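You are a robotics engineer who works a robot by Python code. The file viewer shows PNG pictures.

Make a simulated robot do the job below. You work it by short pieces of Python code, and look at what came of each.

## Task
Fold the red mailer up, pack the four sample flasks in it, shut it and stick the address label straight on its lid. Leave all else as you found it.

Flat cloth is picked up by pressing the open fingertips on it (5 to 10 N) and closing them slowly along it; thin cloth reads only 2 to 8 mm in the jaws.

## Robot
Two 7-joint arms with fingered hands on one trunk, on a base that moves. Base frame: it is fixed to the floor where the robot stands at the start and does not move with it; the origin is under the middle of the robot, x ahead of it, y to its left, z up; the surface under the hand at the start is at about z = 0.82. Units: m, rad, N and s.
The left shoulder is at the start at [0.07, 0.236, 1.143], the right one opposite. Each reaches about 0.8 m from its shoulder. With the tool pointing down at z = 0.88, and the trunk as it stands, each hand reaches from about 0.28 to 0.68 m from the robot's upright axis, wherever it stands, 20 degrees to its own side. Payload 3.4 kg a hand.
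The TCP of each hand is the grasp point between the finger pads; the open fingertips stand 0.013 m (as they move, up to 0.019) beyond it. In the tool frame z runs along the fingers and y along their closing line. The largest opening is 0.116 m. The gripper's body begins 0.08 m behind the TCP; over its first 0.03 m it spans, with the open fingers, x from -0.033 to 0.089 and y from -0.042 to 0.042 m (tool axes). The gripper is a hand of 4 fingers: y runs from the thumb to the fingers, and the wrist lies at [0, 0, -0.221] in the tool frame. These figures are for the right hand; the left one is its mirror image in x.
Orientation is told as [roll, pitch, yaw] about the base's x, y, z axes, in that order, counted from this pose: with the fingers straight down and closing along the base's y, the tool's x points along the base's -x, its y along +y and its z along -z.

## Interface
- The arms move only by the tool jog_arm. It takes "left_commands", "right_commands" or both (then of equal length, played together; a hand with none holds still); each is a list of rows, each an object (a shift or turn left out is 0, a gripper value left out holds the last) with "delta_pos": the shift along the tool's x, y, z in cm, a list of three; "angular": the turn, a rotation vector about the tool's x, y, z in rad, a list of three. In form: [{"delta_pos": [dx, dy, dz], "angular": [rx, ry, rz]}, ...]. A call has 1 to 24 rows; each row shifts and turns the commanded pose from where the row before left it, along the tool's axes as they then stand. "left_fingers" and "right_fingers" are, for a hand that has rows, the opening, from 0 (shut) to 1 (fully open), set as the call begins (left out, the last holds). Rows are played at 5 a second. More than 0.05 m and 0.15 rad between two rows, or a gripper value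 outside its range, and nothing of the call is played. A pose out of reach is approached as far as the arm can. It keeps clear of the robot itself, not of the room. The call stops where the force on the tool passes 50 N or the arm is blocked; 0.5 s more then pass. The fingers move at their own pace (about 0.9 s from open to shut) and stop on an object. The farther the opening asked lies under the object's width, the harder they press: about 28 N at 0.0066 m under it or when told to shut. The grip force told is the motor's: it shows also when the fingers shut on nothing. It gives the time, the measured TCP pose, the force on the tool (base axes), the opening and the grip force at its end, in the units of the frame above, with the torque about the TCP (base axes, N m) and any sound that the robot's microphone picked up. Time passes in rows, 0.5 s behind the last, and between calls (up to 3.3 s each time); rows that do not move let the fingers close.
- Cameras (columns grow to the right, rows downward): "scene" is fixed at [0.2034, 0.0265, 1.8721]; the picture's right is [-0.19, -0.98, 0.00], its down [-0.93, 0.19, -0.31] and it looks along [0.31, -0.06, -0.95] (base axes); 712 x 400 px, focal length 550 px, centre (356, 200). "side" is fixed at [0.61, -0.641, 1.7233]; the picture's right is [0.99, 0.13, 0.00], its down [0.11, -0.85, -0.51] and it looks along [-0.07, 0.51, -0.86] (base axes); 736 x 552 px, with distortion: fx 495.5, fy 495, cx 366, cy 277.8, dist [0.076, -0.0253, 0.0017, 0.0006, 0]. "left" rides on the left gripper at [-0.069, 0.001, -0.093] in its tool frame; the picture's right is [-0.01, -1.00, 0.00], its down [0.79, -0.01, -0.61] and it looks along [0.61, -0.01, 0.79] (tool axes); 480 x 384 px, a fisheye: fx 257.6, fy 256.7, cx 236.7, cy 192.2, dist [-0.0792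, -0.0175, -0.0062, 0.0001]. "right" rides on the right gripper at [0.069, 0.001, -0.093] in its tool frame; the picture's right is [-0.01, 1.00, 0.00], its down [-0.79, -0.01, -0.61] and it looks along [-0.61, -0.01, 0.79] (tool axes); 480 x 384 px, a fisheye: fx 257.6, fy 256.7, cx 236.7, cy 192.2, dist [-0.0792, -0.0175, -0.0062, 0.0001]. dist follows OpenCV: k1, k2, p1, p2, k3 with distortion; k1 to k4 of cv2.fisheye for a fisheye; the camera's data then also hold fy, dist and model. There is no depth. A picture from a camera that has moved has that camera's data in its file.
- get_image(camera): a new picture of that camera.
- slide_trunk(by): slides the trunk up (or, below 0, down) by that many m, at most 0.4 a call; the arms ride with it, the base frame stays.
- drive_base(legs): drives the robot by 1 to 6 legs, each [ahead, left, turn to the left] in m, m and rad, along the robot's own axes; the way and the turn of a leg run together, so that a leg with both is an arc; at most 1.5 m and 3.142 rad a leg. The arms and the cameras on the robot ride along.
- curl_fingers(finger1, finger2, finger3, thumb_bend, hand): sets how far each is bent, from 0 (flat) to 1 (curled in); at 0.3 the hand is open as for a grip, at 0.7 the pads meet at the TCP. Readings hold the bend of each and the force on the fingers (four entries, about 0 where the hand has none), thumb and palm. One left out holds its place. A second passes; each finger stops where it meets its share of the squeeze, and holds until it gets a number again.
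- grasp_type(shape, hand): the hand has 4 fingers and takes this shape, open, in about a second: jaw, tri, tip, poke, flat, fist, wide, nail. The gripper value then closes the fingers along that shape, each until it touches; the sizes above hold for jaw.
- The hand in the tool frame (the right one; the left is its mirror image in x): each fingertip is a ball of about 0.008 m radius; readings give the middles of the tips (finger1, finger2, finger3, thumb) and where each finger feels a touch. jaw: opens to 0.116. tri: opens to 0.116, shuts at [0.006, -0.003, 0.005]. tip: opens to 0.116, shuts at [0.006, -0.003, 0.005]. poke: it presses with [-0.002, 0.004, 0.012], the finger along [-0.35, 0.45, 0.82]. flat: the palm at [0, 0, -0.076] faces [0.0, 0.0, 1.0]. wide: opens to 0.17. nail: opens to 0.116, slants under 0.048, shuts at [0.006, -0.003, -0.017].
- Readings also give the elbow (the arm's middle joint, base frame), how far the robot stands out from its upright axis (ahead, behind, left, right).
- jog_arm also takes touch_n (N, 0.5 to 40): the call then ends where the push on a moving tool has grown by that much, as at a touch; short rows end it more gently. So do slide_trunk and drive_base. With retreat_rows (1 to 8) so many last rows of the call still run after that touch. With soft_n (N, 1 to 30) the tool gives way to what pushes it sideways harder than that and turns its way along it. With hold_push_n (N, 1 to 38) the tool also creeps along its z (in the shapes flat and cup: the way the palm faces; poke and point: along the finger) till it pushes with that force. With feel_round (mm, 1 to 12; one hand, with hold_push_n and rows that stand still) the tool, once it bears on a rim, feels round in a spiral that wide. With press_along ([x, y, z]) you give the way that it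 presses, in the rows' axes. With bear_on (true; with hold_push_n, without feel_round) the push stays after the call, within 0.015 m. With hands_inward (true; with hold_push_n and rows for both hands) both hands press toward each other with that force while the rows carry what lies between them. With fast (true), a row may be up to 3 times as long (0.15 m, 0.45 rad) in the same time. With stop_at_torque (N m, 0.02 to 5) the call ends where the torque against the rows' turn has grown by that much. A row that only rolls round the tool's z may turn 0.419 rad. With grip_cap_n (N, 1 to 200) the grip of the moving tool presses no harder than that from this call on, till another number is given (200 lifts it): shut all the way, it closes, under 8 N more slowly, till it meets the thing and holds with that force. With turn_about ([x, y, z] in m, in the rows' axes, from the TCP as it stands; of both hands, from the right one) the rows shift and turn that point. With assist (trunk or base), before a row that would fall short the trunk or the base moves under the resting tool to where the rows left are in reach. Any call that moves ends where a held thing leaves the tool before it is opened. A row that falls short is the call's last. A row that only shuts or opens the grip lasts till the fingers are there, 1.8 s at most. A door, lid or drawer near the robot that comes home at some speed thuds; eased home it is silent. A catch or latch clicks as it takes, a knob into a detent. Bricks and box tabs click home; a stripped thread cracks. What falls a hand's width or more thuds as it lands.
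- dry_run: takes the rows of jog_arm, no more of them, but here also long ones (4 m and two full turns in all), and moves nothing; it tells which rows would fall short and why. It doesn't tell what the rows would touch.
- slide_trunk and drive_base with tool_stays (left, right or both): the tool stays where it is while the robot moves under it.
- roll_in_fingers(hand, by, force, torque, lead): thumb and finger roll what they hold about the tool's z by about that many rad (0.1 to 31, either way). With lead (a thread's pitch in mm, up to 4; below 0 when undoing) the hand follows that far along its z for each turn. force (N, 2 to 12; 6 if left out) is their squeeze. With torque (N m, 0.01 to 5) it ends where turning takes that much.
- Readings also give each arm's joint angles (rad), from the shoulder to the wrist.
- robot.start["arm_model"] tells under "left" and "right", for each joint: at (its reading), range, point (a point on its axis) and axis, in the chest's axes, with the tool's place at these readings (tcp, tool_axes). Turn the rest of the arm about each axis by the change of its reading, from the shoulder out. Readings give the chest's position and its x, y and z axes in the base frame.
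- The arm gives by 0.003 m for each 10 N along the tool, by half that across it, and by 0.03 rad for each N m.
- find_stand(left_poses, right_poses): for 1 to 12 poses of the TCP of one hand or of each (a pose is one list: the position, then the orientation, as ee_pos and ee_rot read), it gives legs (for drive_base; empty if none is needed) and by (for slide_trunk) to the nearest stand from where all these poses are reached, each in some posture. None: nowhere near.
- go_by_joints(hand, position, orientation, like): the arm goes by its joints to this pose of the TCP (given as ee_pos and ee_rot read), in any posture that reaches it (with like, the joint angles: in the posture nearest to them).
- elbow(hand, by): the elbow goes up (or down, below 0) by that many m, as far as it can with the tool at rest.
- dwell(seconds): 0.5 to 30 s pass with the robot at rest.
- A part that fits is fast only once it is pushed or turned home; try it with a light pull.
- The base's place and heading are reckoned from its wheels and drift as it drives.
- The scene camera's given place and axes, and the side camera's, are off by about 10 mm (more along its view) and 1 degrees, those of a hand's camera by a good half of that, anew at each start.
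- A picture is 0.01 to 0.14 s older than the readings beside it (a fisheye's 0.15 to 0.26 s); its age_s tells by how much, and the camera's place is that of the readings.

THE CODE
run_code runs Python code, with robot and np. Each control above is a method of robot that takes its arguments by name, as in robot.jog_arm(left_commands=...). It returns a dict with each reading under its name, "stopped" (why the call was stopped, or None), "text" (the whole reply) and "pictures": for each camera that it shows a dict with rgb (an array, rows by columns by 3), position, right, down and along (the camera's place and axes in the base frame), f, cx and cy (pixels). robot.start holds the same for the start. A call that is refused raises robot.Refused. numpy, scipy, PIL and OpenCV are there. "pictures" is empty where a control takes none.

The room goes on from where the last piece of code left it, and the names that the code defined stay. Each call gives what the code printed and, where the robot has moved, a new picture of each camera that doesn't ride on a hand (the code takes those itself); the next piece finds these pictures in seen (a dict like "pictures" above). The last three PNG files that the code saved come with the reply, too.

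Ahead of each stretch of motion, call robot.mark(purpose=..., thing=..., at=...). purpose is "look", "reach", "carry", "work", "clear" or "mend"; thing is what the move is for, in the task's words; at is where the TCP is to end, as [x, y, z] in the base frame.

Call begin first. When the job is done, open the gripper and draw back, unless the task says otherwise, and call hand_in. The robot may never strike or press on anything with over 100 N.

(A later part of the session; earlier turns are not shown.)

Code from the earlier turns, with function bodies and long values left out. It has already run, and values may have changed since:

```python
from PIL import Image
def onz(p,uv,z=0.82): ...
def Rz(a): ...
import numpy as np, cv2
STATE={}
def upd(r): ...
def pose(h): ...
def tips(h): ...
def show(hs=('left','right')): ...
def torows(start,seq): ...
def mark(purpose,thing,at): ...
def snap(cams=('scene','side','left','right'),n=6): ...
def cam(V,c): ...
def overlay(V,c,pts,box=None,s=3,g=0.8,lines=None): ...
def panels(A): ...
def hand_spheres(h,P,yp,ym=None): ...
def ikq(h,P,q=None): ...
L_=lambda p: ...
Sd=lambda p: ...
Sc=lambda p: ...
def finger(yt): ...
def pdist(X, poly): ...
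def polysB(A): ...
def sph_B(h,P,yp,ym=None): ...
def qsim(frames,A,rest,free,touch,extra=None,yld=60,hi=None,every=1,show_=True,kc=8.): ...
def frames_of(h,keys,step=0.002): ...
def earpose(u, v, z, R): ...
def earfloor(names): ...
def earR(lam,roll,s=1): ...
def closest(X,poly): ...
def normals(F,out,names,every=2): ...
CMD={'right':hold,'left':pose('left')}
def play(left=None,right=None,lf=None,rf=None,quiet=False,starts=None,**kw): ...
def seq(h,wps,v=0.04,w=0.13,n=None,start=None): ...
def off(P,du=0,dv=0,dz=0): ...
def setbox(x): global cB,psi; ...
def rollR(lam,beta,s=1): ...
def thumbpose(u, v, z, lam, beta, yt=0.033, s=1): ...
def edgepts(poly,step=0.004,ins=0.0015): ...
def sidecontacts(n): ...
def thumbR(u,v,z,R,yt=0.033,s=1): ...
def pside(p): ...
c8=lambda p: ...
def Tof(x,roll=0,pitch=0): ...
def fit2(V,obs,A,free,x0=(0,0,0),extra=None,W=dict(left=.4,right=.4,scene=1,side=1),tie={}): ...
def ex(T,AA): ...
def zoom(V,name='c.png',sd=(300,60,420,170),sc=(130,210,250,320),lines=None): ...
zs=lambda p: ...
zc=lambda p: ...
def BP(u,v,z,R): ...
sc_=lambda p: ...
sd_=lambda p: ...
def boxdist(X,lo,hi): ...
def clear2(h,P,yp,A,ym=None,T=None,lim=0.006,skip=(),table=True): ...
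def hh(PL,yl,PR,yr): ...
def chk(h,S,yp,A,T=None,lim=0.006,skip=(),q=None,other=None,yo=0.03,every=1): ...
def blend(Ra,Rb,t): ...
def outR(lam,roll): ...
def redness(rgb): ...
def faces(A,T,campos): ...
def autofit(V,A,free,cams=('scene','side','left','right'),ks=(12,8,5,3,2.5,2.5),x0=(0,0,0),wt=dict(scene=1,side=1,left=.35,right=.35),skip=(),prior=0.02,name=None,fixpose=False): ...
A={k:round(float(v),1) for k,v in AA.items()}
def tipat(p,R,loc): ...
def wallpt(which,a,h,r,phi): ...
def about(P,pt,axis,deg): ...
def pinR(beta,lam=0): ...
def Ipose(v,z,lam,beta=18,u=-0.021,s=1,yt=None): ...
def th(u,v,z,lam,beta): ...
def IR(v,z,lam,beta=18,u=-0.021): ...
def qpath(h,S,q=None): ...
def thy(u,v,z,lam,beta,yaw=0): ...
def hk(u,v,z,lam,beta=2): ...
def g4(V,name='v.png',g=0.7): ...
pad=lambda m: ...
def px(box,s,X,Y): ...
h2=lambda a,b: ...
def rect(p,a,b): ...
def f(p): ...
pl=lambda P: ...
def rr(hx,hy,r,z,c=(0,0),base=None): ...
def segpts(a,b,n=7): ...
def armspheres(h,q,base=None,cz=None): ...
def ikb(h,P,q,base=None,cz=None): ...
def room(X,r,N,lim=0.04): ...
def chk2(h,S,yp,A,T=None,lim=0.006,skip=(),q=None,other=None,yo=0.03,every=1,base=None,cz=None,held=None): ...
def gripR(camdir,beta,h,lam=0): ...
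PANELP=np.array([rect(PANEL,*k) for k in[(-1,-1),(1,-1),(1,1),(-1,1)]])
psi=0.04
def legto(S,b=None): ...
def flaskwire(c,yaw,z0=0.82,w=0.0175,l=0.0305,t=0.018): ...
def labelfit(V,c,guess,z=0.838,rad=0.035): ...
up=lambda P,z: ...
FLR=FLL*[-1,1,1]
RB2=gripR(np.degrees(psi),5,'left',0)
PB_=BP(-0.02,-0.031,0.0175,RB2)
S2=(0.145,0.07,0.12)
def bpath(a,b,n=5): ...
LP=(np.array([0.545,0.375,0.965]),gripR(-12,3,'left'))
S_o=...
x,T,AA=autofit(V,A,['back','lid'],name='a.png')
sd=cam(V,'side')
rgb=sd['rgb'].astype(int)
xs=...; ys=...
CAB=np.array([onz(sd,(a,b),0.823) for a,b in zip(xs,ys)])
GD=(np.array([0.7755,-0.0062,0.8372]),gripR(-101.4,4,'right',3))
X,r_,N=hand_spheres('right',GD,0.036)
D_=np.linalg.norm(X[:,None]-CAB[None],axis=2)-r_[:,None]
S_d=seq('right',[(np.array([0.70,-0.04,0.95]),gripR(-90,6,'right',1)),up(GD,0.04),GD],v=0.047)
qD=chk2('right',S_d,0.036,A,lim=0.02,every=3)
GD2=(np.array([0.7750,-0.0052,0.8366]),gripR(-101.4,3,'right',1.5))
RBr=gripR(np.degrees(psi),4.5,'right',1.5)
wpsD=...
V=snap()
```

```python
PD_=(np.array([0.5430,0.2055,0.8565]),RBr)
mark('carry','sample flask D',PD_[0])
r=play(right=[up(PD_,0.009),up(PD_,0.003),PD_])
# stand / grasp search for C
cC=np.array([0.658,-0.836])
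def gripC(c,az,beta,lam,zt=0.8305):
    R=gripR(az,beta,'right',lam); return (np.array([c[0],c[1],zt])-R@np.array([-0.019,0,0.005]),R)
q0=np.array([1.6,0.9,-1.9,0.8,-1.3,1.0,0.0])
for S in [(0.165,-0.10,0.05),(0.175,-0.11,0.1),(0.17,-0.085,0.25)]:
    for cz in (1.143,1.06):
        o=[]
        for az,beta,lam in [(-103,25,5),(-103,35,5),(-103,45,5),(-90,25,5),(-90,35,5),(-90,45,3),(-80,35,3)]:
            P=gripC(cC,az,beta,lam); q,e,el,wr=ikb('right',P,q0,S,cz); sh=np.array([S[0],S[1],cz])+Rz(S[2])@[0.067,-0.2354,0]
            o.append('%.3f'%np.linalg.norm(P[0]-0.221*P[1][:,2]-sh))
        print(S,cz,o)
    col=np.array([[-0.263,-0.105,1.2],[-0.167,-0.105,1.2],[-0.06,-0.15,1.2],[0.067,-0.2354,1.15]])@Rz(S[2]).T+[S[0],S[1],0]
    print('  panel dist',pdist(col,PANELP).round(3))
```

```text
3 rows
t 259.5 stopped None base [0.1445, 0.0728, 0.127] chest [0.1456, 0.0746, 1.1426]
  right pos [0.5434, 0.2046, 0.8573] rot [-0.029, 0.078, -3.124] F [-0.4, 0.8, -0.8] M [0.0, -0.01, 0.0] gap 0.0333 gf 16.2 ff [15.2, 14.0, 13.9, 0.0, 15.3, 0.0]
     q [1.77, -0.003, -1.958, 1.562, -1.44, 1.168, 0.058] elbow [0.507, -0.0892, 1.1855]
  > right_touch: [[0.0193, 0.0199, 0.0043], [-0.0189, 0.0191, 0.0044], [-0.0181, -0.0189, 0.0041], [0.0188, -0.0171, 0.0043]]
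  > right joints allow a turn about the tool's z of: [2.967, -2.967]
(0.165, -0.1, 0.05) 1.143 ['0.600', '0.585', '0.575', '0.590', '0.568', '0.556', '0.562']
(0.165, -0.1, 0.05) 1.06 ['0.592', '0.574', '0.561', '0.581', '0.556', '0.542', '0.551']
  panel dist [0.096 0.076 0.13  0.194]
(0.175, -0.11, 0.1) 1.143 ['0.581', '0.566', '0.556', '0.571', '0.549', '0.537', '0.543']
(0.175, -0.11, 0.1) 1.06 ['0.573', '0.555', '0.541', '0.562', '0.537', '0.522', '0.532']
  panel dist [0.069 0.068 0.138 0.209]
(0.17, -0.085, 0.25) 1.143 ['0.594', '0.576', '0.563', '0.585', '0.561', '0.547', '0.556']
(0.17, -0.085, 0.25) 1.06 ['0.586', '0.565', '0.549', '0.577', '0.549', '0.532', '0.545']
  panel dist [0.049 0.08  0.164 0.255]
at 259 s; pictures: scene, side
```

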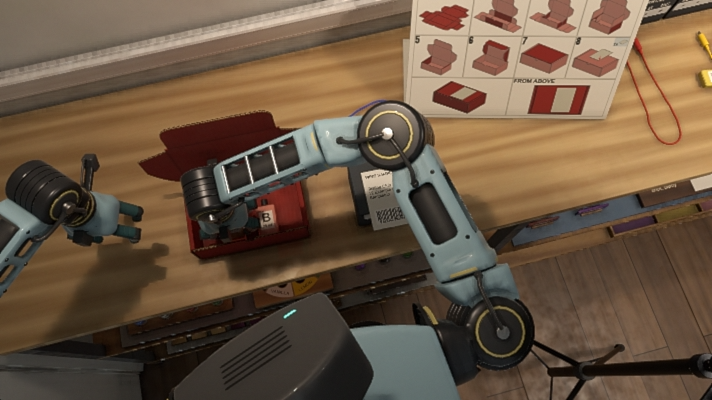

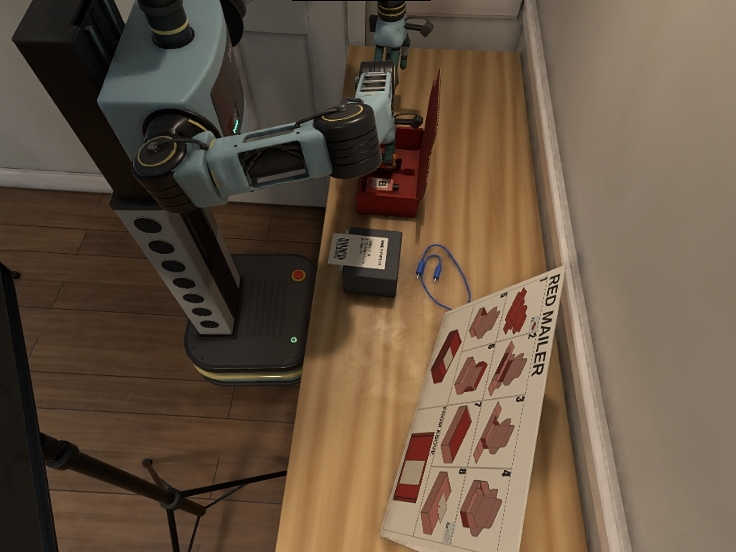

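```python
sdc=cam(V,'side'); b=STATE['robot x, y, heading']
for uv in [(14,38),(55,45),(115,208)]:
    o=np.array(sdc['position']); dr=onz(sdc,uv,0.5)-o; o2=Rz(-b[2])@(o-[b[0],b[1],0]); d2=Rz(-b[2])@dr
    print(uv,[(o2+d2*(y-o2[1])/d2[1]).round(3).tolist() for y in(-0.105,-0.125)])
S3=(0.172,-0.11,0.08)
RP=(np.array([0.585,-0.13,0.99]),gripR(-55,8,'right'))
S_o=[up(PD_,-0.0015)]*2+seq('right',[BP(-0.021,0.032,0.075,RBr),BP(-0.028,0.0,0.115,RBr),(np.array([0.53,0.03,0.965]),gripR(-15,5,'right')),RP],v=0.047,start=PD_)
qR=chk2('right',S_o,0.031,A,lim=0.02,other=[CMD['left']])
def ride(P,b0,b1): R=Rz(b1[2]-b0[2]); return (R@(P[0]-[b0[0],b0[1],0])+[b1[0],b1[1],0],R@P[1])
RP3=ride(RP,b,S3); print(RP3[0])
LK=gripC((0.635,-0.775),-95,30,3,zt=0.90)
S_k=seq('right',[(np.array([0.615,-0.46,1.02]),gripR(-75,15,'right',-6)),(np.array([0.60,-0.62,0.99]),gripR(-88,24,'right',-6)),LK],start=RP3,v=0.047)
def room_all(h,S,q,base,y=0.036):
    for i,P in enumerate(S):
        q,e,el,wr=ikb(h,P,q,base); Xa,ra,Na=armspheres(h,q,base); Xh,rh,Nh=hand_spheres(h,P,y)
        print(i,P[0].round(3),'e%.0f'%(1000*e),q.round(2),el.round(2),room(np.vstack([Xa,Xh]),np.r_[ra,rh],np.r_[Na,Nh],lim=0.09))
    return q
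q=room_all('right',S_k,qR,S3)
q=room_all('right',[gripC(cC,-95,33,3,zt=z) for z in (0.86,0.8305)],q,S3)
chk2('left',[CMD['left']]*3,0.03,A,base=bpath(b,S3,3))
```

```text
(14, 38) [[-0.126, -0.105, 1.276], [-0.111, -0.125, 1.29]]
(55, 45) [[-0.075, -0.105, 1.267], [-0.062, -0.125, 1.281]]
(115, 208) [[-0.153, -0.105, 0.897], [-0.138, -0.125, 0.922]]
0 [0.543 0.206 0.855] e0 j [ 1.54 -1.44  1.17  0.05] el [ 0.51 -0.09  1.18] | f1t-floor:20 f2t-floor:17 f3t-floor:18 f2d-front:17 f2p-front:16 f3d-front:17 f3p-front:17 cam-lid:12 f3d-eFL:16 f3p-eFL:15 f3d-sL:18 f3p-sL:16 thd-sL:19 thp-sL:17 f3d-t1L:11 f3p-t1L:10 thd-t1L:12 thp-t1L:11 f3d-t2L:11 f3p-t2L:10 thd-t2L:12 thp-t2L:11 f2t-table:20 |   | palm/wrist:78
1 [0.543 0.206 0.855] e0 j [ 1.54 -1.44  1.17  0.05] el [ 0.51 -0.09  1.18] | f1t-floor:20 f2t-floor:17 f3t-floor:18 f2d-front:17 f2p-front:16 f3d-front:17 f3p-front:17 cam-lid:12 f3d-eFL:16 f3p-eFL:15 f3d-sL:18 f3p-sL:16 thd-sL:19 thp-sL:17 f3d-t1L:11 f3p-t1L:10 thd-t1L:12 thp-t1L:11 f3d-t2L:11 f3p-t2L:10 thd-t2L:12 thp-t2L:11 f2t-table:20 |   | palm/wrist:78
2 [0.542 0.204 0.884] e0 j [ 1.56 -1.4   1.21  0.04] el [ 0.51 -0.09  1.2 ] | f2d-front:19 f2t-front:19 f3d-front:18 f3t-front:19 cam-lid:15 |   | thp/palm:76
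3 [0.537 0.188 0.923] e0 j [ 1.65 -1.35  1.27  0.04] el [ 0.5  -0.11  1.22] |  |   | thp/thp:80
4 [0.533 0.153 0.944] e0 j [ 1.79 -1.33  1.29  0.09] el [ 0.5  -0.15  1.24] |  |   | thp/thp:109
5 [0.532 0.109 0.954] e0 j [ 1.93 -1.33  1.3   0.16] el [ 0.5  -0.19  1.24] |  |   | thp/f3p:153
6 [0.53  0.062 0.96 ] e0 j [ 2.06 -1.33  1.32  0.21] el [ 0.48 -0.23  1.25] |  |   | thp/f3p:197
7 [0.53  0.023 0.966] e0 j [ 2.15 -1.33  1.35  0.25] el [ 0.47 -0.27  1.25] |  |   | thp/f3p:234
8 [ 0.533 -0.01   0.972] e0 j [ 2.2  -1.33  1.39  0.31] el [ 0.45 -0.29  1.25] |  |   | wrist/wrist:264
9 [ 0.539 -0.041  0.977] e0 j [ 2.23 -1.34  1.43  0.35] el [ 0.44 -0.32  1.24] |  |   | wrist/wrist:291
10 [ 0.549 -0.07   0.982] e0 j [ 2.23 -1.35  1.47  0.39] el [ 0.42 -0.34  1.24] |  |   | wrist/wrist:317
11 [ 0.561 -0.096  0.986] e0 j [ 2.2  -1.37  1.51  0.42] el [ 0.41 -0.35  1.23] |  |   | wrist/wrist:340
12 [ 0.575 -0.119  0.989] e0 j [ 2.15 -1.38  1.54  0.46] el [ 0.4  -0.36  1.23] |  |   | wrist/wrist:359
13 [ 0.585 -0.13   0.99 ] e0 j [ 2.11 -1.39  1.55  0.48] el [ 0.4  -0.36  1.23] |  |   | wrist/wrist:369
[ 0.60248547 -0.33327193  0.99      ]
0 [ 0.607 -0.358  1.   ] e0 [ 2.26  1.09 -2.1   2.07 -1.39  1.61  0.47] [ 0.4  -0.56  1.23] 
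1 [ 0.612 -0.4    1.013] e0 [ 2.29  1.14 -2.12  2.   -1.42  1.71  0.45] [ 0.39 -0.57  1.22] 
2 [ 0.615 -0.442  1.019] e0 [ 2.32  1.18 -2.15  1.94 -1.46  1.79  0.44] [ 0.38 -0.57  1.22] tht-EASEL:88
3 [ 0.614 -0.484  1.019] e0 [ 2.34  1.25 -2.18  1.89 -1.53  1.84  0.41] [ 0.37 -0.58  1.21] elb-PANEL:87 tht-EASEL:83
4 [ 0.609 -0.526  1.013] e0 [ 2.36  1.33 -2.22  1.87 -1.63  1.87  0.37] [ 0.35 -0.59  1.19] elb-PANEL:69 tht-EASEL:77
5 [ 0.604 -0.569  1.003] e0 [ 2.37  1.41 -2.24  1.84 -1.74  1.89  0.32] [ 0.34 -0.6   1.18] elb-PANEL:52 tht-EASEL:71
6 [ 0.6   -0.611  0.993] e0 [ 2.37  1.47 -2.27  1.78 -1.85  1.88  0.27] [ 0.33 -0.6   1.17] elb-PANEL:41 f3t-EASEL:62
7 [ 0.601 -0.651  0.981] e0 [ 2.37  1.52 -2.28  1.71 -1.94  1.82  0.19] [ 0.32 -0.61  1.16] elb-PANEL:32 f3p-EASEL:60
8 [ 0.606 -0.69   0.965] e0 [ 2.35  1.55 -2.31  1.62 -2.01  1.73  0.12] [ 0.31 -0.61  1.15] elb-PANEL:27 f3p-EASEL:68
9 [ 0.614 -0.729  0.947] e0 [ 2.31  1.53 -2.34  1.5  -2.03  1.59  0.08] [ 0.32 -0.61  1.15] elb-PANEL:30
10 [ 0.626 -0.767  0.927] e0 [ 2.24  1.47 -2.39  1.34 -1.99  1.42  0.05] [ 0.33 -0.6   1.16] elb-PANEL:42
11 [ 0.634 -0.789  0.914] e0 [ 2.18  1.41 -2.42  1.22 -1.94  1.31  0.03] [ 0.34 -0.6   1.16] elb-PANEL:56
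0 [ 0.657 -0.849  0.875] e0 [ 1.76  1.13 -2.44  0.68 -1.55  1.   -0.17] [ 0.41 -0.57  1.15] 
1 [ 0.657 -0.849  0.845] e0 [ 1.62  1.08 -2.41  0.6  -1.47  0.94 -0.17] [ 0.42 -0.56  1.13] wr-EASEL:85
0 [0.54  0.38  0.962] e0 j [ 2.  -1.5  1.6 -1.2] el [0.26 0.52 1.16] |  |  
1 [0.54  0.38  0.962] e0 j [ 1.94 -1.52  1.62 -1.4 ] el [0.24 0.47 1.15] |  |  
2 [0.54  0.38  0.962] e0 j [ 1.82 -1.54  1.64 -1.6 ] el [0.23 0.41 1.15] |  |
at 259 s; pictures: none, as the robot has not moved
```

```python
LK=(np.array([0.615,-0.765,0.985]),gripR(-95,15,'right',-5))
RP=ride(LK,S3,b); print(RP[0])
S_o=[up(PD_,-0.0015)]*2+seq('right',[BP(-0.021,0.032,0.075,RBr),BP(-0.028,0.0,0.115,RBr),(np.array([0.53,0.03,0.965]),gripR(-15,5,'right')),(np.array([0.585,-0.25,0.995]),gripR(-55,10,'right',-2)),RP],v=0.049,start=PD_)
qR=room_all('right',S_o[6:],None,tuple(b))
for bb in bpath(b,S3,6): q=room_all('right',[ride(RP,b,bb)],qR,bb)
q=room_all('right',seq('right',[gripC(cC,-95,33,3,zt=0.87),gripC(cC,-95,33,3)],start=LK),qR,S3)
rows=torows(CMD['right'],S_o); print(len(rows)); print(robot.dry_run(right_commands=rows)['text'][:300])
```

```text
[ 0.61778446 -0.56066335  0.985     ]
0 [0.53  0.055 0.962] e0 [ 2.06  0.53 -1.92  2.07 -1.32  1.32  0.21] [ 0.48 -0.24  1.25] 
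1 [0.531 0.009 0.968] e0 [ 2.11  0.68 -1.96  2.17 -1.32  1.35  0.25] [ 0.46 -0.28  1.25] 
2 [ 0.536 -0.035  0.975] e0 [ 2.17  0.83 -2.    2.22 -1.34  1.41  0.27] [ 0.44 -0.31  1.25] 
3 [ 0.545 -0.08   0.981] e0 [ 2.22  0.98 -2.05  2.24 -1.36  1.47  0.26] [ 0.41 -0.34  1.24] 
4 [ 0.557 -0.125  0.987] e0 [ 2.26  1.11 -2.09  2.23 -1.4   1.54  0.24] [ 0.39 -0.37  1.22] 
5 [ 0.568 -0.169  0.991] e0 [ 2.3   1.23 -2.13  2.19 -1.44  1.62  0.21] [ 0.37 -0.39  1.21] 
6 [ 0.579 -0.214  0.994] e0 [ 2.32  1.33 -2.15  2.13 -1.5   1.68  0.18] [ 0.35 -0.4   1.19] 
7 [ 0.586 -0.259  0.995] e0 [ 2.34  1.41 -2.17  2.07 -1.56  1.73  0.14] [ 0.33 -0.41  1.18] 
8 [ 0.592 -0.305  0.995] e0 [ 2.36  1.48 -2.18  1.98 -1.62  1.78  0.09] [ 0.32 -0.41  1.17] 
9 [ 0.598 -0.35   0.995] e0 [ 2.36  1.51 -2.18  1.87 -1.68  1.8   0.04] [ 0.31 -0.42  1.16] 
10 [ 0.603 -0.396  0.994] e0 [ 2.36  1.53 -2.19  1.74 -1.73  1.81 -0.01] [ 0.31 -0.42  1.16] 
11 [ 0.608 -0.441  0.993] e0 [ 2.35  1.51 -2.2   1.58 -1.76  1.79 -0.06] [ 0.31 -0.42  1.16] tht-EASEL:80
12 [ 0.612 -0.487  0.991] e0 [ 2.33  1.47 -2.21  1.39 -1.77  1.76 -0.11] [ 0.32 -0.41  1.16] tht-EASEL:69
13 [ 0.616 -0.533  0.987] e0 [ 2.28  1.39 -2.24  1.16 -1.74  1.69 -0.17] [ 0.34 -0.41  1.17] tht-EASEL:58
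14 [ 0.618 -0.561  0.985] e0 [ 2.22  1.33 -2.26  0.99 -1.7   1.64 -0.22] [ 0.35 -0.4   1.18] f3t-EASEL:51
0 [ 0.617 -0.595  0.985] e0 [ 2.22  1.33 -2.26  0.99 -1.7   1.64 -0.22] [ 0.35 -0.43  1.18] f3t-EASEL:46
0 [ 0.617 -0.629  0.985] e0 [ 2.22  1.33 -2.26  0.99 -1.7   1.64 -0.22] [ 0.36 -0.46  1.18] f3t-EASEL:45
0 [ 0.617 -0.663  0.985] e0 [ 2.22  1.33 -2.26  0.99 -1.7   1.64 -0.22] [ 0.36 -0.5   1.18] f3p-EASEL:57
0 [ 0.616 -0.697  0.985] e0 [ 2.22  1.33 -2.26  0.99 -1.7   1.64 -0.22] [ 0.36 -0.53  1.18] f3p-EASEL:79
0 [ 0.616 -0.731  0.985] e0 [ 2.22  1.33 -2.26  0.99 -1.7   1.64 -0.22] [ 0.36 -0.56  1.18] 
0 [ 0.615 -0.765  0.985] e0 [ 2.22  1.33 -2.26  0.99 -1.7   1.64 -0.22] [ 0.36 -0.59  1.18] elb-PANEL:75
0 [ 0.625 -0.786  0.974] e0 [ 2.14  1.27 -2.27  0.88 -1.67  1.54 -0.27] [ 0.37 -0.59  1.18] elb-PANEL:90
1 [ 0.64  -0.816  0.951] e0 [ 1.99  1.19 -2.28  0.73 -1.61  1.38 -0.32] [ 0.39 -0.57  1.17] 
2 [ 0.651 -0.837  0.926] e0 [ 1.85  1.15 -2.29  0.63 -1.57  1.23 -0.32] [ 0.41 -0.57  1.16] 
3 [ 0.656 -0.848  0.897] e0 [ 1.77  1.14 -2.31  0.66 -1.6   1.1  -0.24] [ 0.41 -0.57  1.15] 
4 [ 0.657 -0.849  0.866] e0 [ 1.69  1.13 -2.33  0.67 -1.6   1.01 -0.17] [ 0.41 -0.57  1.14] 
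5 [ 0.657 -0.849  0.845] e0 [ 1.59  1.1  -2.31  0.6  -1.54  0.96 -0.17] [ 0.42 -0.56  1.13] wr-EASEL:85
21
every row is in reach
right fingertips at the last pose, as now bent (base frame): [[0.59, -0.58, 0.989], [0.592, -0.543, 0.979], [0.64, -0.546, 0.975], [0.638, -0.583, 0.985]]
at 259 s; pictures: scene, side
```

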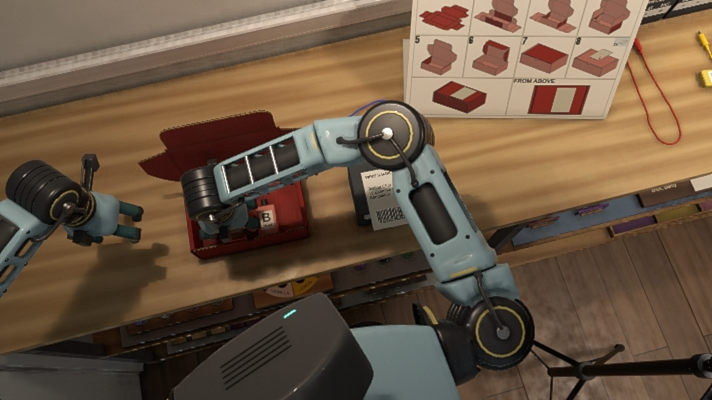

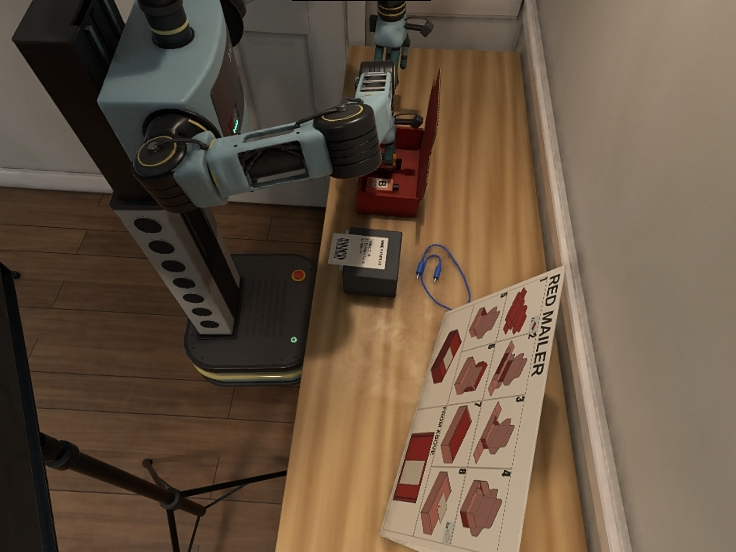

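```python
mark('reach','sample flask C',RP[0])
r=play(right=S_o,rf=0.41)
V=snap(); g4(V); print(legto(S3))
```

```text
21 rows
t 264.9 stopped None base [0.1445, 0.0727, 0.127] chest [0.1442, 0.0725, 1.1463]
  right pos [0.6151, -0.5636, 0.9844] rot [0.084, 0.264, 1.525] F [0.6, 0.7, 0.3] M [0.02, 0.02, 0.0] gap 0.0485 gf 0.1 ff [0.0, 0.1, 0.1, 0.0, 0.1, 0.0]
     q [2.154, 1.389, -2.114, 1.045, -1.777, 1.676, -0.208] elbow [0.3462, -0.4051, 1.1734]
  > right joints allow a turn about the tool's z of: [3.142, -2.793]
[0.0085, -0.1846, -0.047]
at 265 s; pictures: scene, side, v.png
```

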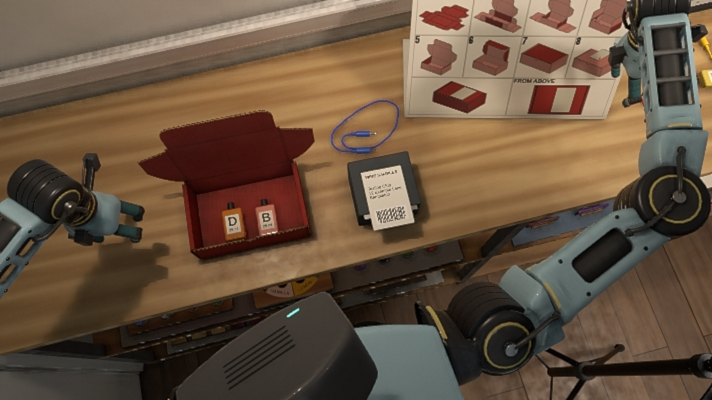

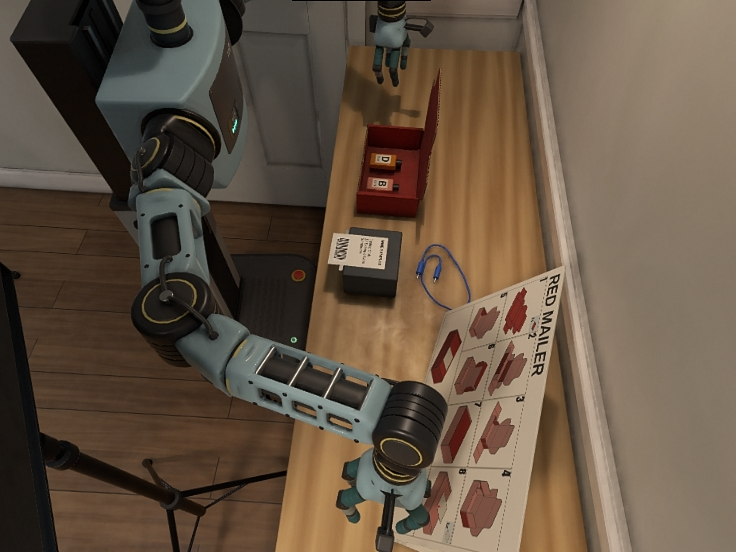

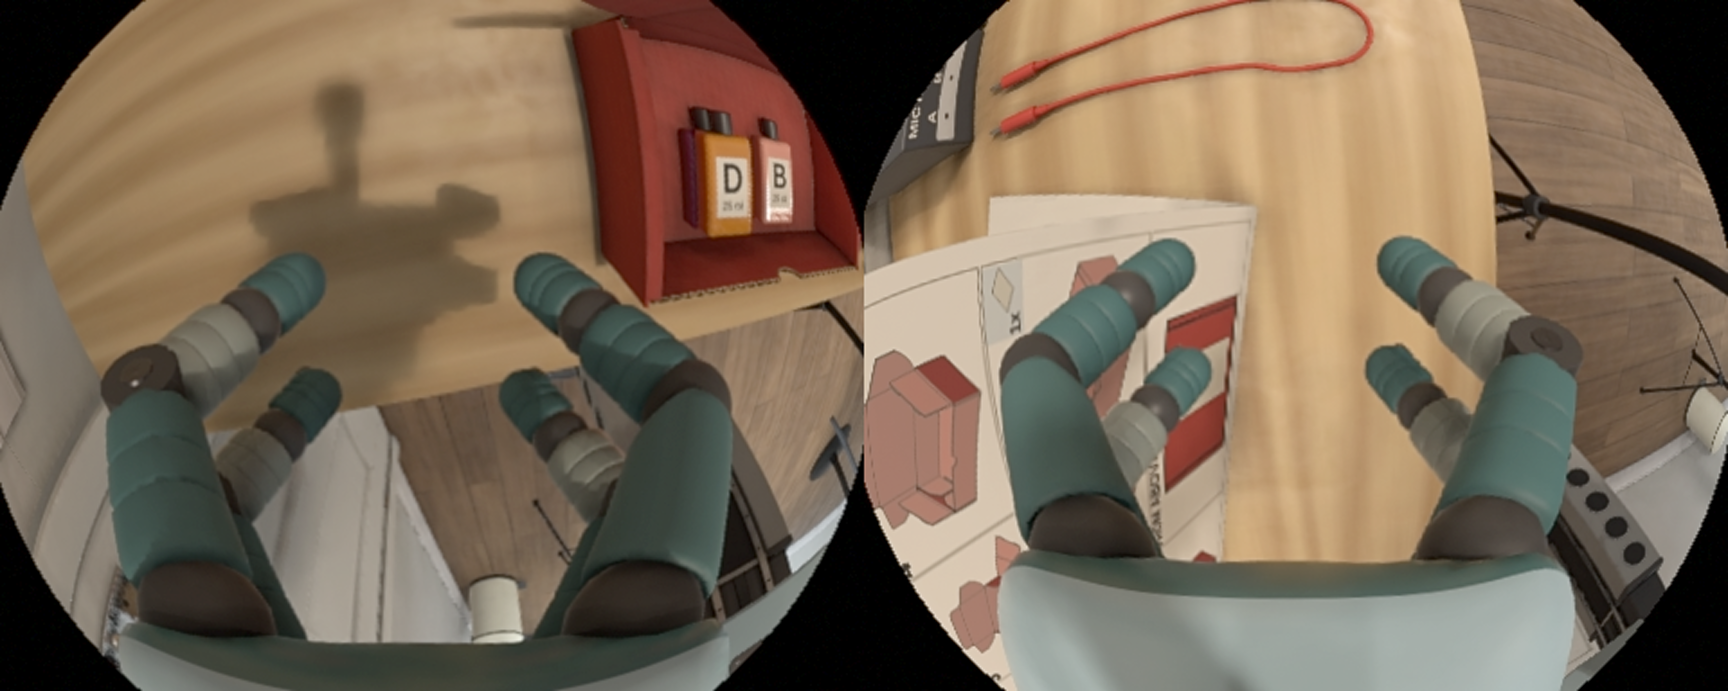

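```python
mark('reach','sample flask C',LK[0])
r=upd(robot.drive_base(legs=[legto(S3)],tool_stays='left')); show()
CMD['left']=pose('left'); CMD['right']=pose('right')
V=snap(); Image.fromarray(overlay(V,'right',None,None,3,lines=flaskwire(cC,-103,w=0.0165,t=0.017))).save('b.png')
```

```text
t 269.4 stopped None base [0.1692, -0.1112, 0.079] chest [0.171, -0.1101, 1.1467]
  left pos [0.5412, 0.3763, 0.9616] rot [-0.004, -0.05, -0.202] F [0.4, -0.9, 0.0] M [0.0, 0.01, 0.02] gap 0.0452 gf 0.0 ff [0.0, 0.1, 0.0, 0.0, 0.0, 0.1]
     q [1.682, 1.571, -1.564, 1.829, -1.538, 1.632, -1.597] elbow [0.225, 0.4038, 1.1479]
  right pos [0.6098, -0.7686, 0.9846] rot [0.083, 0.266, 1.476] F [0.4, -0.8, 0.3] M [-0.01, 0.03, 0.0] gap 0.0485 gf 0.0 ff [0.0, 0.0, 0.1, 0.1, 0.0, 0.0]
     q [2.152, 1.388, -2.114, 1.044, -1.775, 1.676, -0.208] elbow [0.3508, -0.5996, 1.1727]
at 269 s; pictures: scene, side, b.png
```

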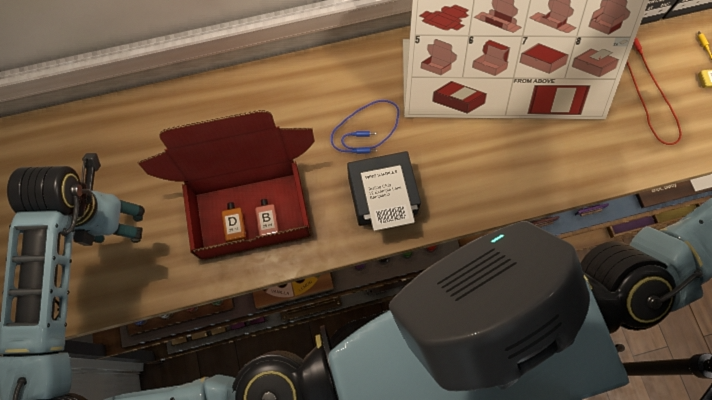

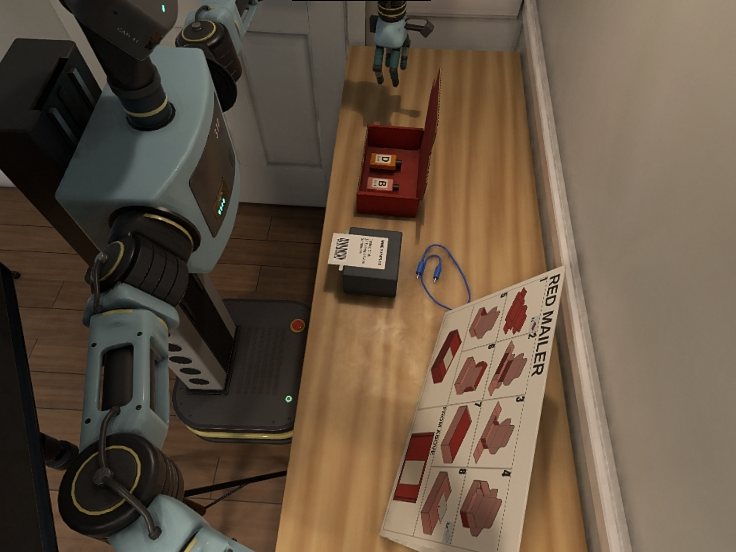

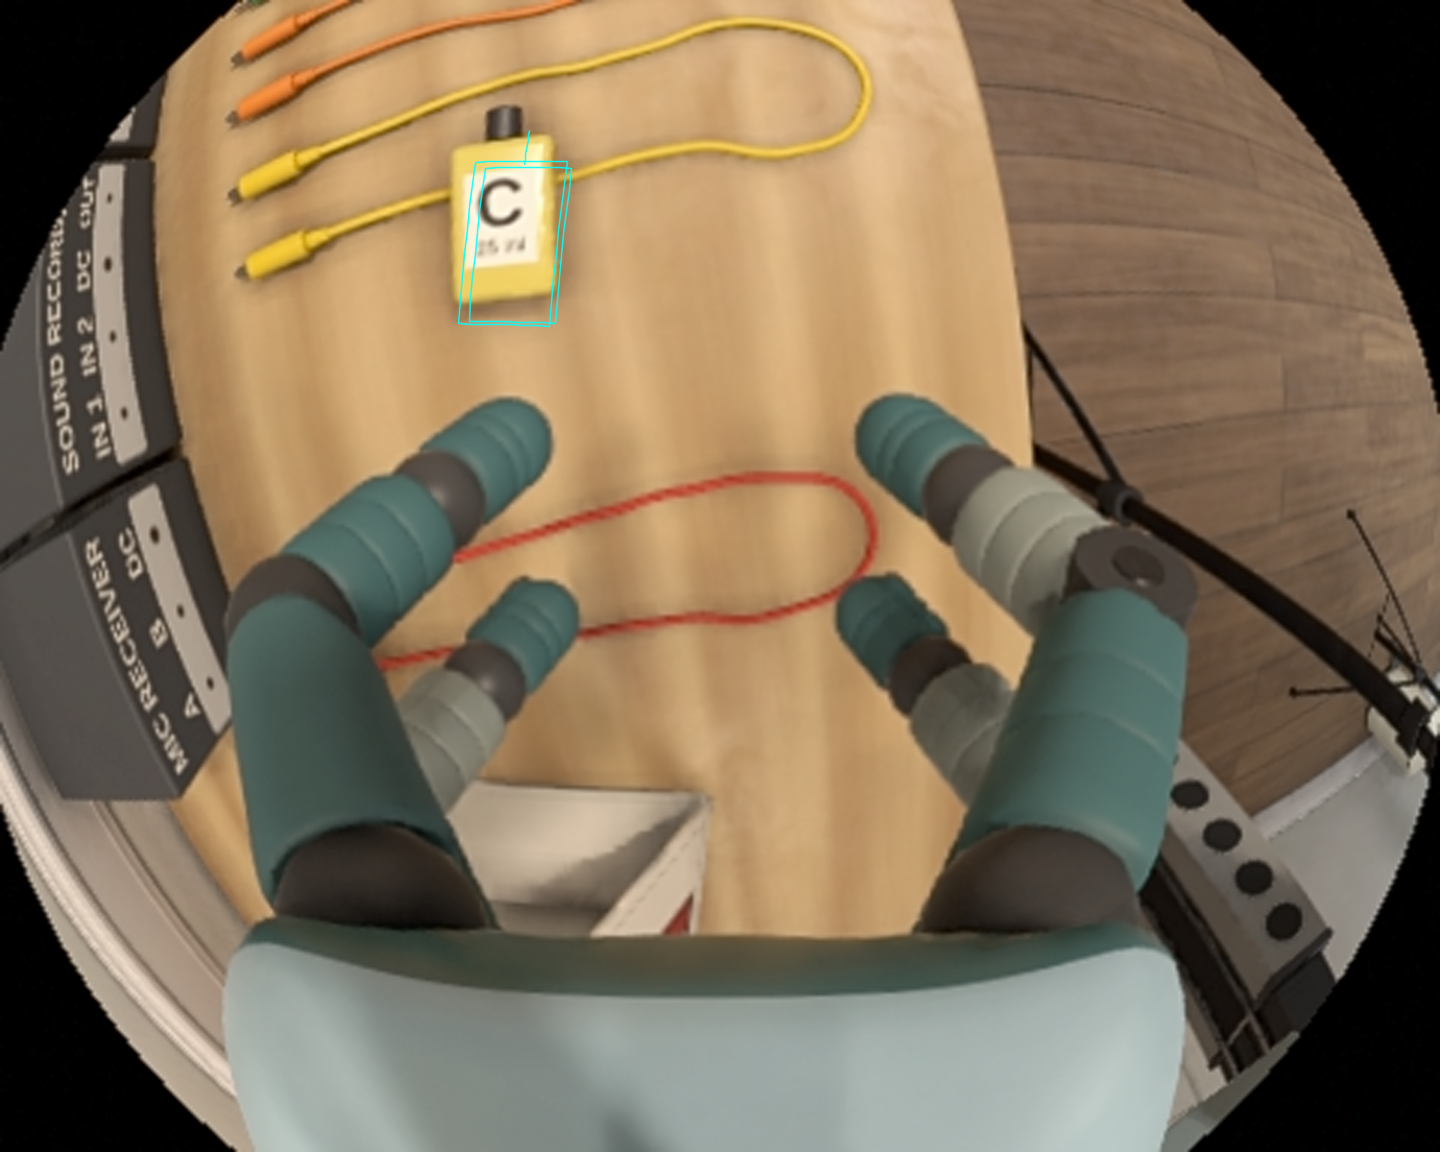

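```python
rc=cam(V,'right')
fc=labelfit(V,'right',(0.662,-0.845),z=0.8375,rad=0.03); print(fc)
p3=lambda a,b,z:onz(rc,(a/3-.5,b/3-.5),z).round(4)
print('cable',p3(448,195,0.8225),p3(560,178,0.8225),p3(400,207,0.8225),p3(620,160,0.8225))
print('corners',p3(452,150,0.837),p3(543,136,0.837),p3(545,292,0.837),p3(453,304,0.837))
cC=fc[0]; yC=fc[1]-180
Image.fromarray(np.hstack([overlay(V,'right',None,(120,20,220,120),9,lines=flaskwire(cC,yC,w=0.0165,t=0.0175)),overlay(V,'right',None,(120,20,220,120),9)])).save('b.png')
sc=cam(V,'scene'); print(onz(sc,(701.5,70),0.837),onz(sc,(705,84.5),0.837))
```

```text
(array([ 0.6588, -0.8496]), 84.1, 44.3, 28.9)
cable [ 0.682  -0.8614  0.8225] [ 0.6394 -0.8582  0.8225] [ 0.7016 -0.8619  0.8225] [ 0.617  -0.8615  0.8225]
corners [ 0.6753 -0.8765  0.837 ] [ 0.6423 -0.8737  0.837 ] [ 0.6484 -0.8149  0.837 ] [ 0.6817 -0.8175  0.837 ]
[ 0.68519677 -0.81737454  0.837     ] [ 0.65091971 -0.81097518  0.837     ]
at 269 s; pictures: b.png
```

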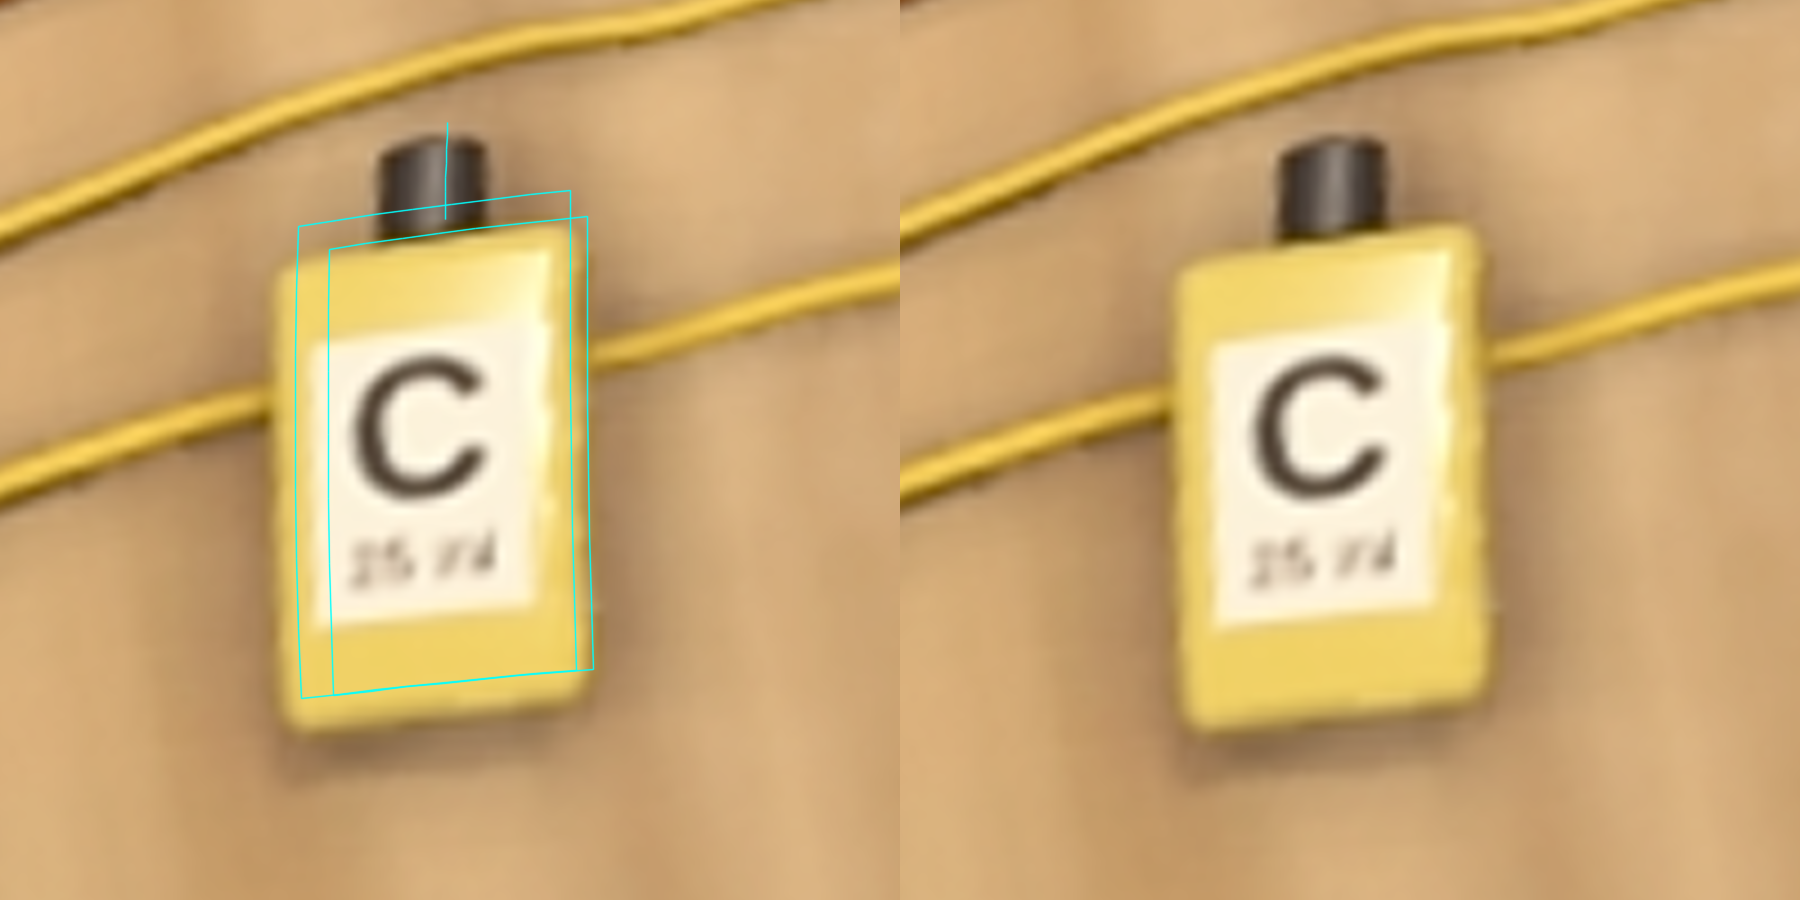

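```python
cC=np.array([0.6620,-0.8450]); b=tuple(STATE['robot x, y, heading']); sh=np.array(STATE['chest position'])+Rz(b[2])@[0.0669,-0.2354,0]
for az,beta,lam in [(-96,33,3),(-96,38,4),(-91,36,4),(-91,40,4),(-88,36,4)]:
    P=gripC(cC,az,beta,lam); print(az,beta,lam,np.linalg.norm(P[0]-0.221*P[1][:,2]-sh).round(3),ikq('right',P)[0].round(2))
GC=gripC(cC,-91,38,4,zt=0.8315)
Ga=(GC[0]+[-0.006,0.012,0.035],GC[1])
S_g=seq('right',[Ga,GC],v=0.035)
room_all('right',S_g,None,None)
print(robot.dry_run(right_commands=torows(CMD['right'],S_g))['text'][:400])
print(clear2('right',GC,0.036,A,lim=0.015))
```

```text
-96 33 3 0.58 [ 1.43  0.99 -2.2   0.36 -1.44  0.97 -0.3 ]
-96 38 4 0.569 [ 1.55  1.08 -2.29  0.62 -1.67  0.93 -0.05]
-91 36 4 0.565 [ 1.59  1.14 -2.28  0.68 -1.66  0.89 -0.15]
-91 40 4 0.558 [ 1.62  1.16 -2.32  0.77 -1.8   0.89 -0.01]
-88 36 4 0.561 [ 1.61  1.17 -2.29  0.73 -1.69  0.86 -0.18]
0 [ 0.619 -0.783  0.972] e0 [ 2.09  1.35 -2.14  1.   -1.78  1.57 -0.22] [ 0.36 -0.6   1.17] elb-PANEL:71
1 [ 0.632 -0.805  0.948] e0 [ 2.02  1.33 -2.18  0.97 -1.81  1.41 -0.2 ] [ 0.36 -0.59  1.17] elb-PANEL:77
2 [ 0.643 -0.823  0.923] e0 [ 1.94  1.32 -2.21  0.96 -1.85  1.26 -0.16] [ 0.37 -0.59  1.16] elb-PANEL:83
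3 [ 0.652 -0.838  0.895] e0 [ 1.84  1.29 -2.26  0.95 -1.9   1.1  -0.08] [ 0.38 -0.59  1.16] elb-PANEL:90
4 [ 0.659 -0.851  0.866] e0 [ 1.71  1.22 -2.28  0.85 -1.85  0.96 -0.05] [ 0.39 -0.58  1.14] wr-EASEL:83
5 [ 0.661 -0.857  0.847] e0 [ 1.6   1.15 -2.27  0.73 -1.75  0.9  -0.08] [ 0.41 -0.57  1.13] wr-EASEL:81
every row is in reach
right fingertips at the last pose, as now bent (base frame): [[0.629, -0.875, 0.855], [0.63, -0.845, 0.831], [0.693, -0.843, 0.835], [0.693, -0.873, 0.858]]
f2d-table:10 f2t-table:2 f3d-table:15 f3t-table:5
at 269 s; pictures: scene, side
```

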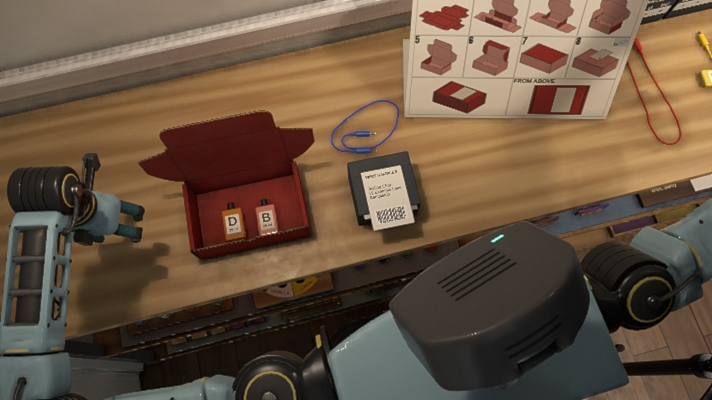

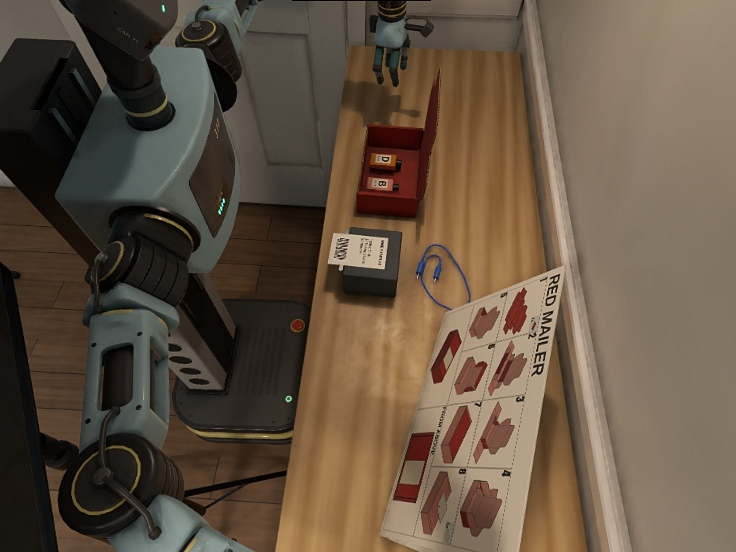

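```python
GC=gripC(cC,-92,36,3,zt=0.8315)
Ga=(GC[0]+[-0.005,0.010,0.035],GC[1])
S_g=seq('right',[Ga,GC],v=0.03)
mark('reach','sample flask C',GC[0])
r=play(right=S_g,rf=0.5)
V=snap(('right',)); Image.fromarray(overlay(V,'right',None,None,3,lines=flaskwire(cC,-96,w=0.0165,t=0.0175))).save('b.png')
print(tips('right'))
```

```text
7 rows
t 271.3 stopped None base [0.1692, -0.1111, 0.079] chest [0.1709, -0.1104, 1.1466]
  right pos [0.6591, -0.8568, 0.8468] rot [-0.053, 0.624, 1.536] F [0.0, 1.2, 0.5] M [0.0, -0.03, 0.02] gap 0.0573 gf 0.1 ff [0.0, 0.0, 0.0, 0.0, 0.0, 0.0]
     q [1.518, 1.166, -2.1, 0.682, -1.777, 0.962, -0.143] elbow [0.4057, -0.5734, 1.1257]
  > right joints allow a turn about the tool's z of: [3.142, -2.793]
[[ 0.62174645 -0.87420162  0.8526733 ]
 [ 0.6227172  -0.84268309  0.8305792 ]
 [ 0.69674665 -0.84346506  0.83375549]
 [ 0.69547027 -0.87408635  0.85605341]]
at 271 s; pictures: scene, side, b.png
```

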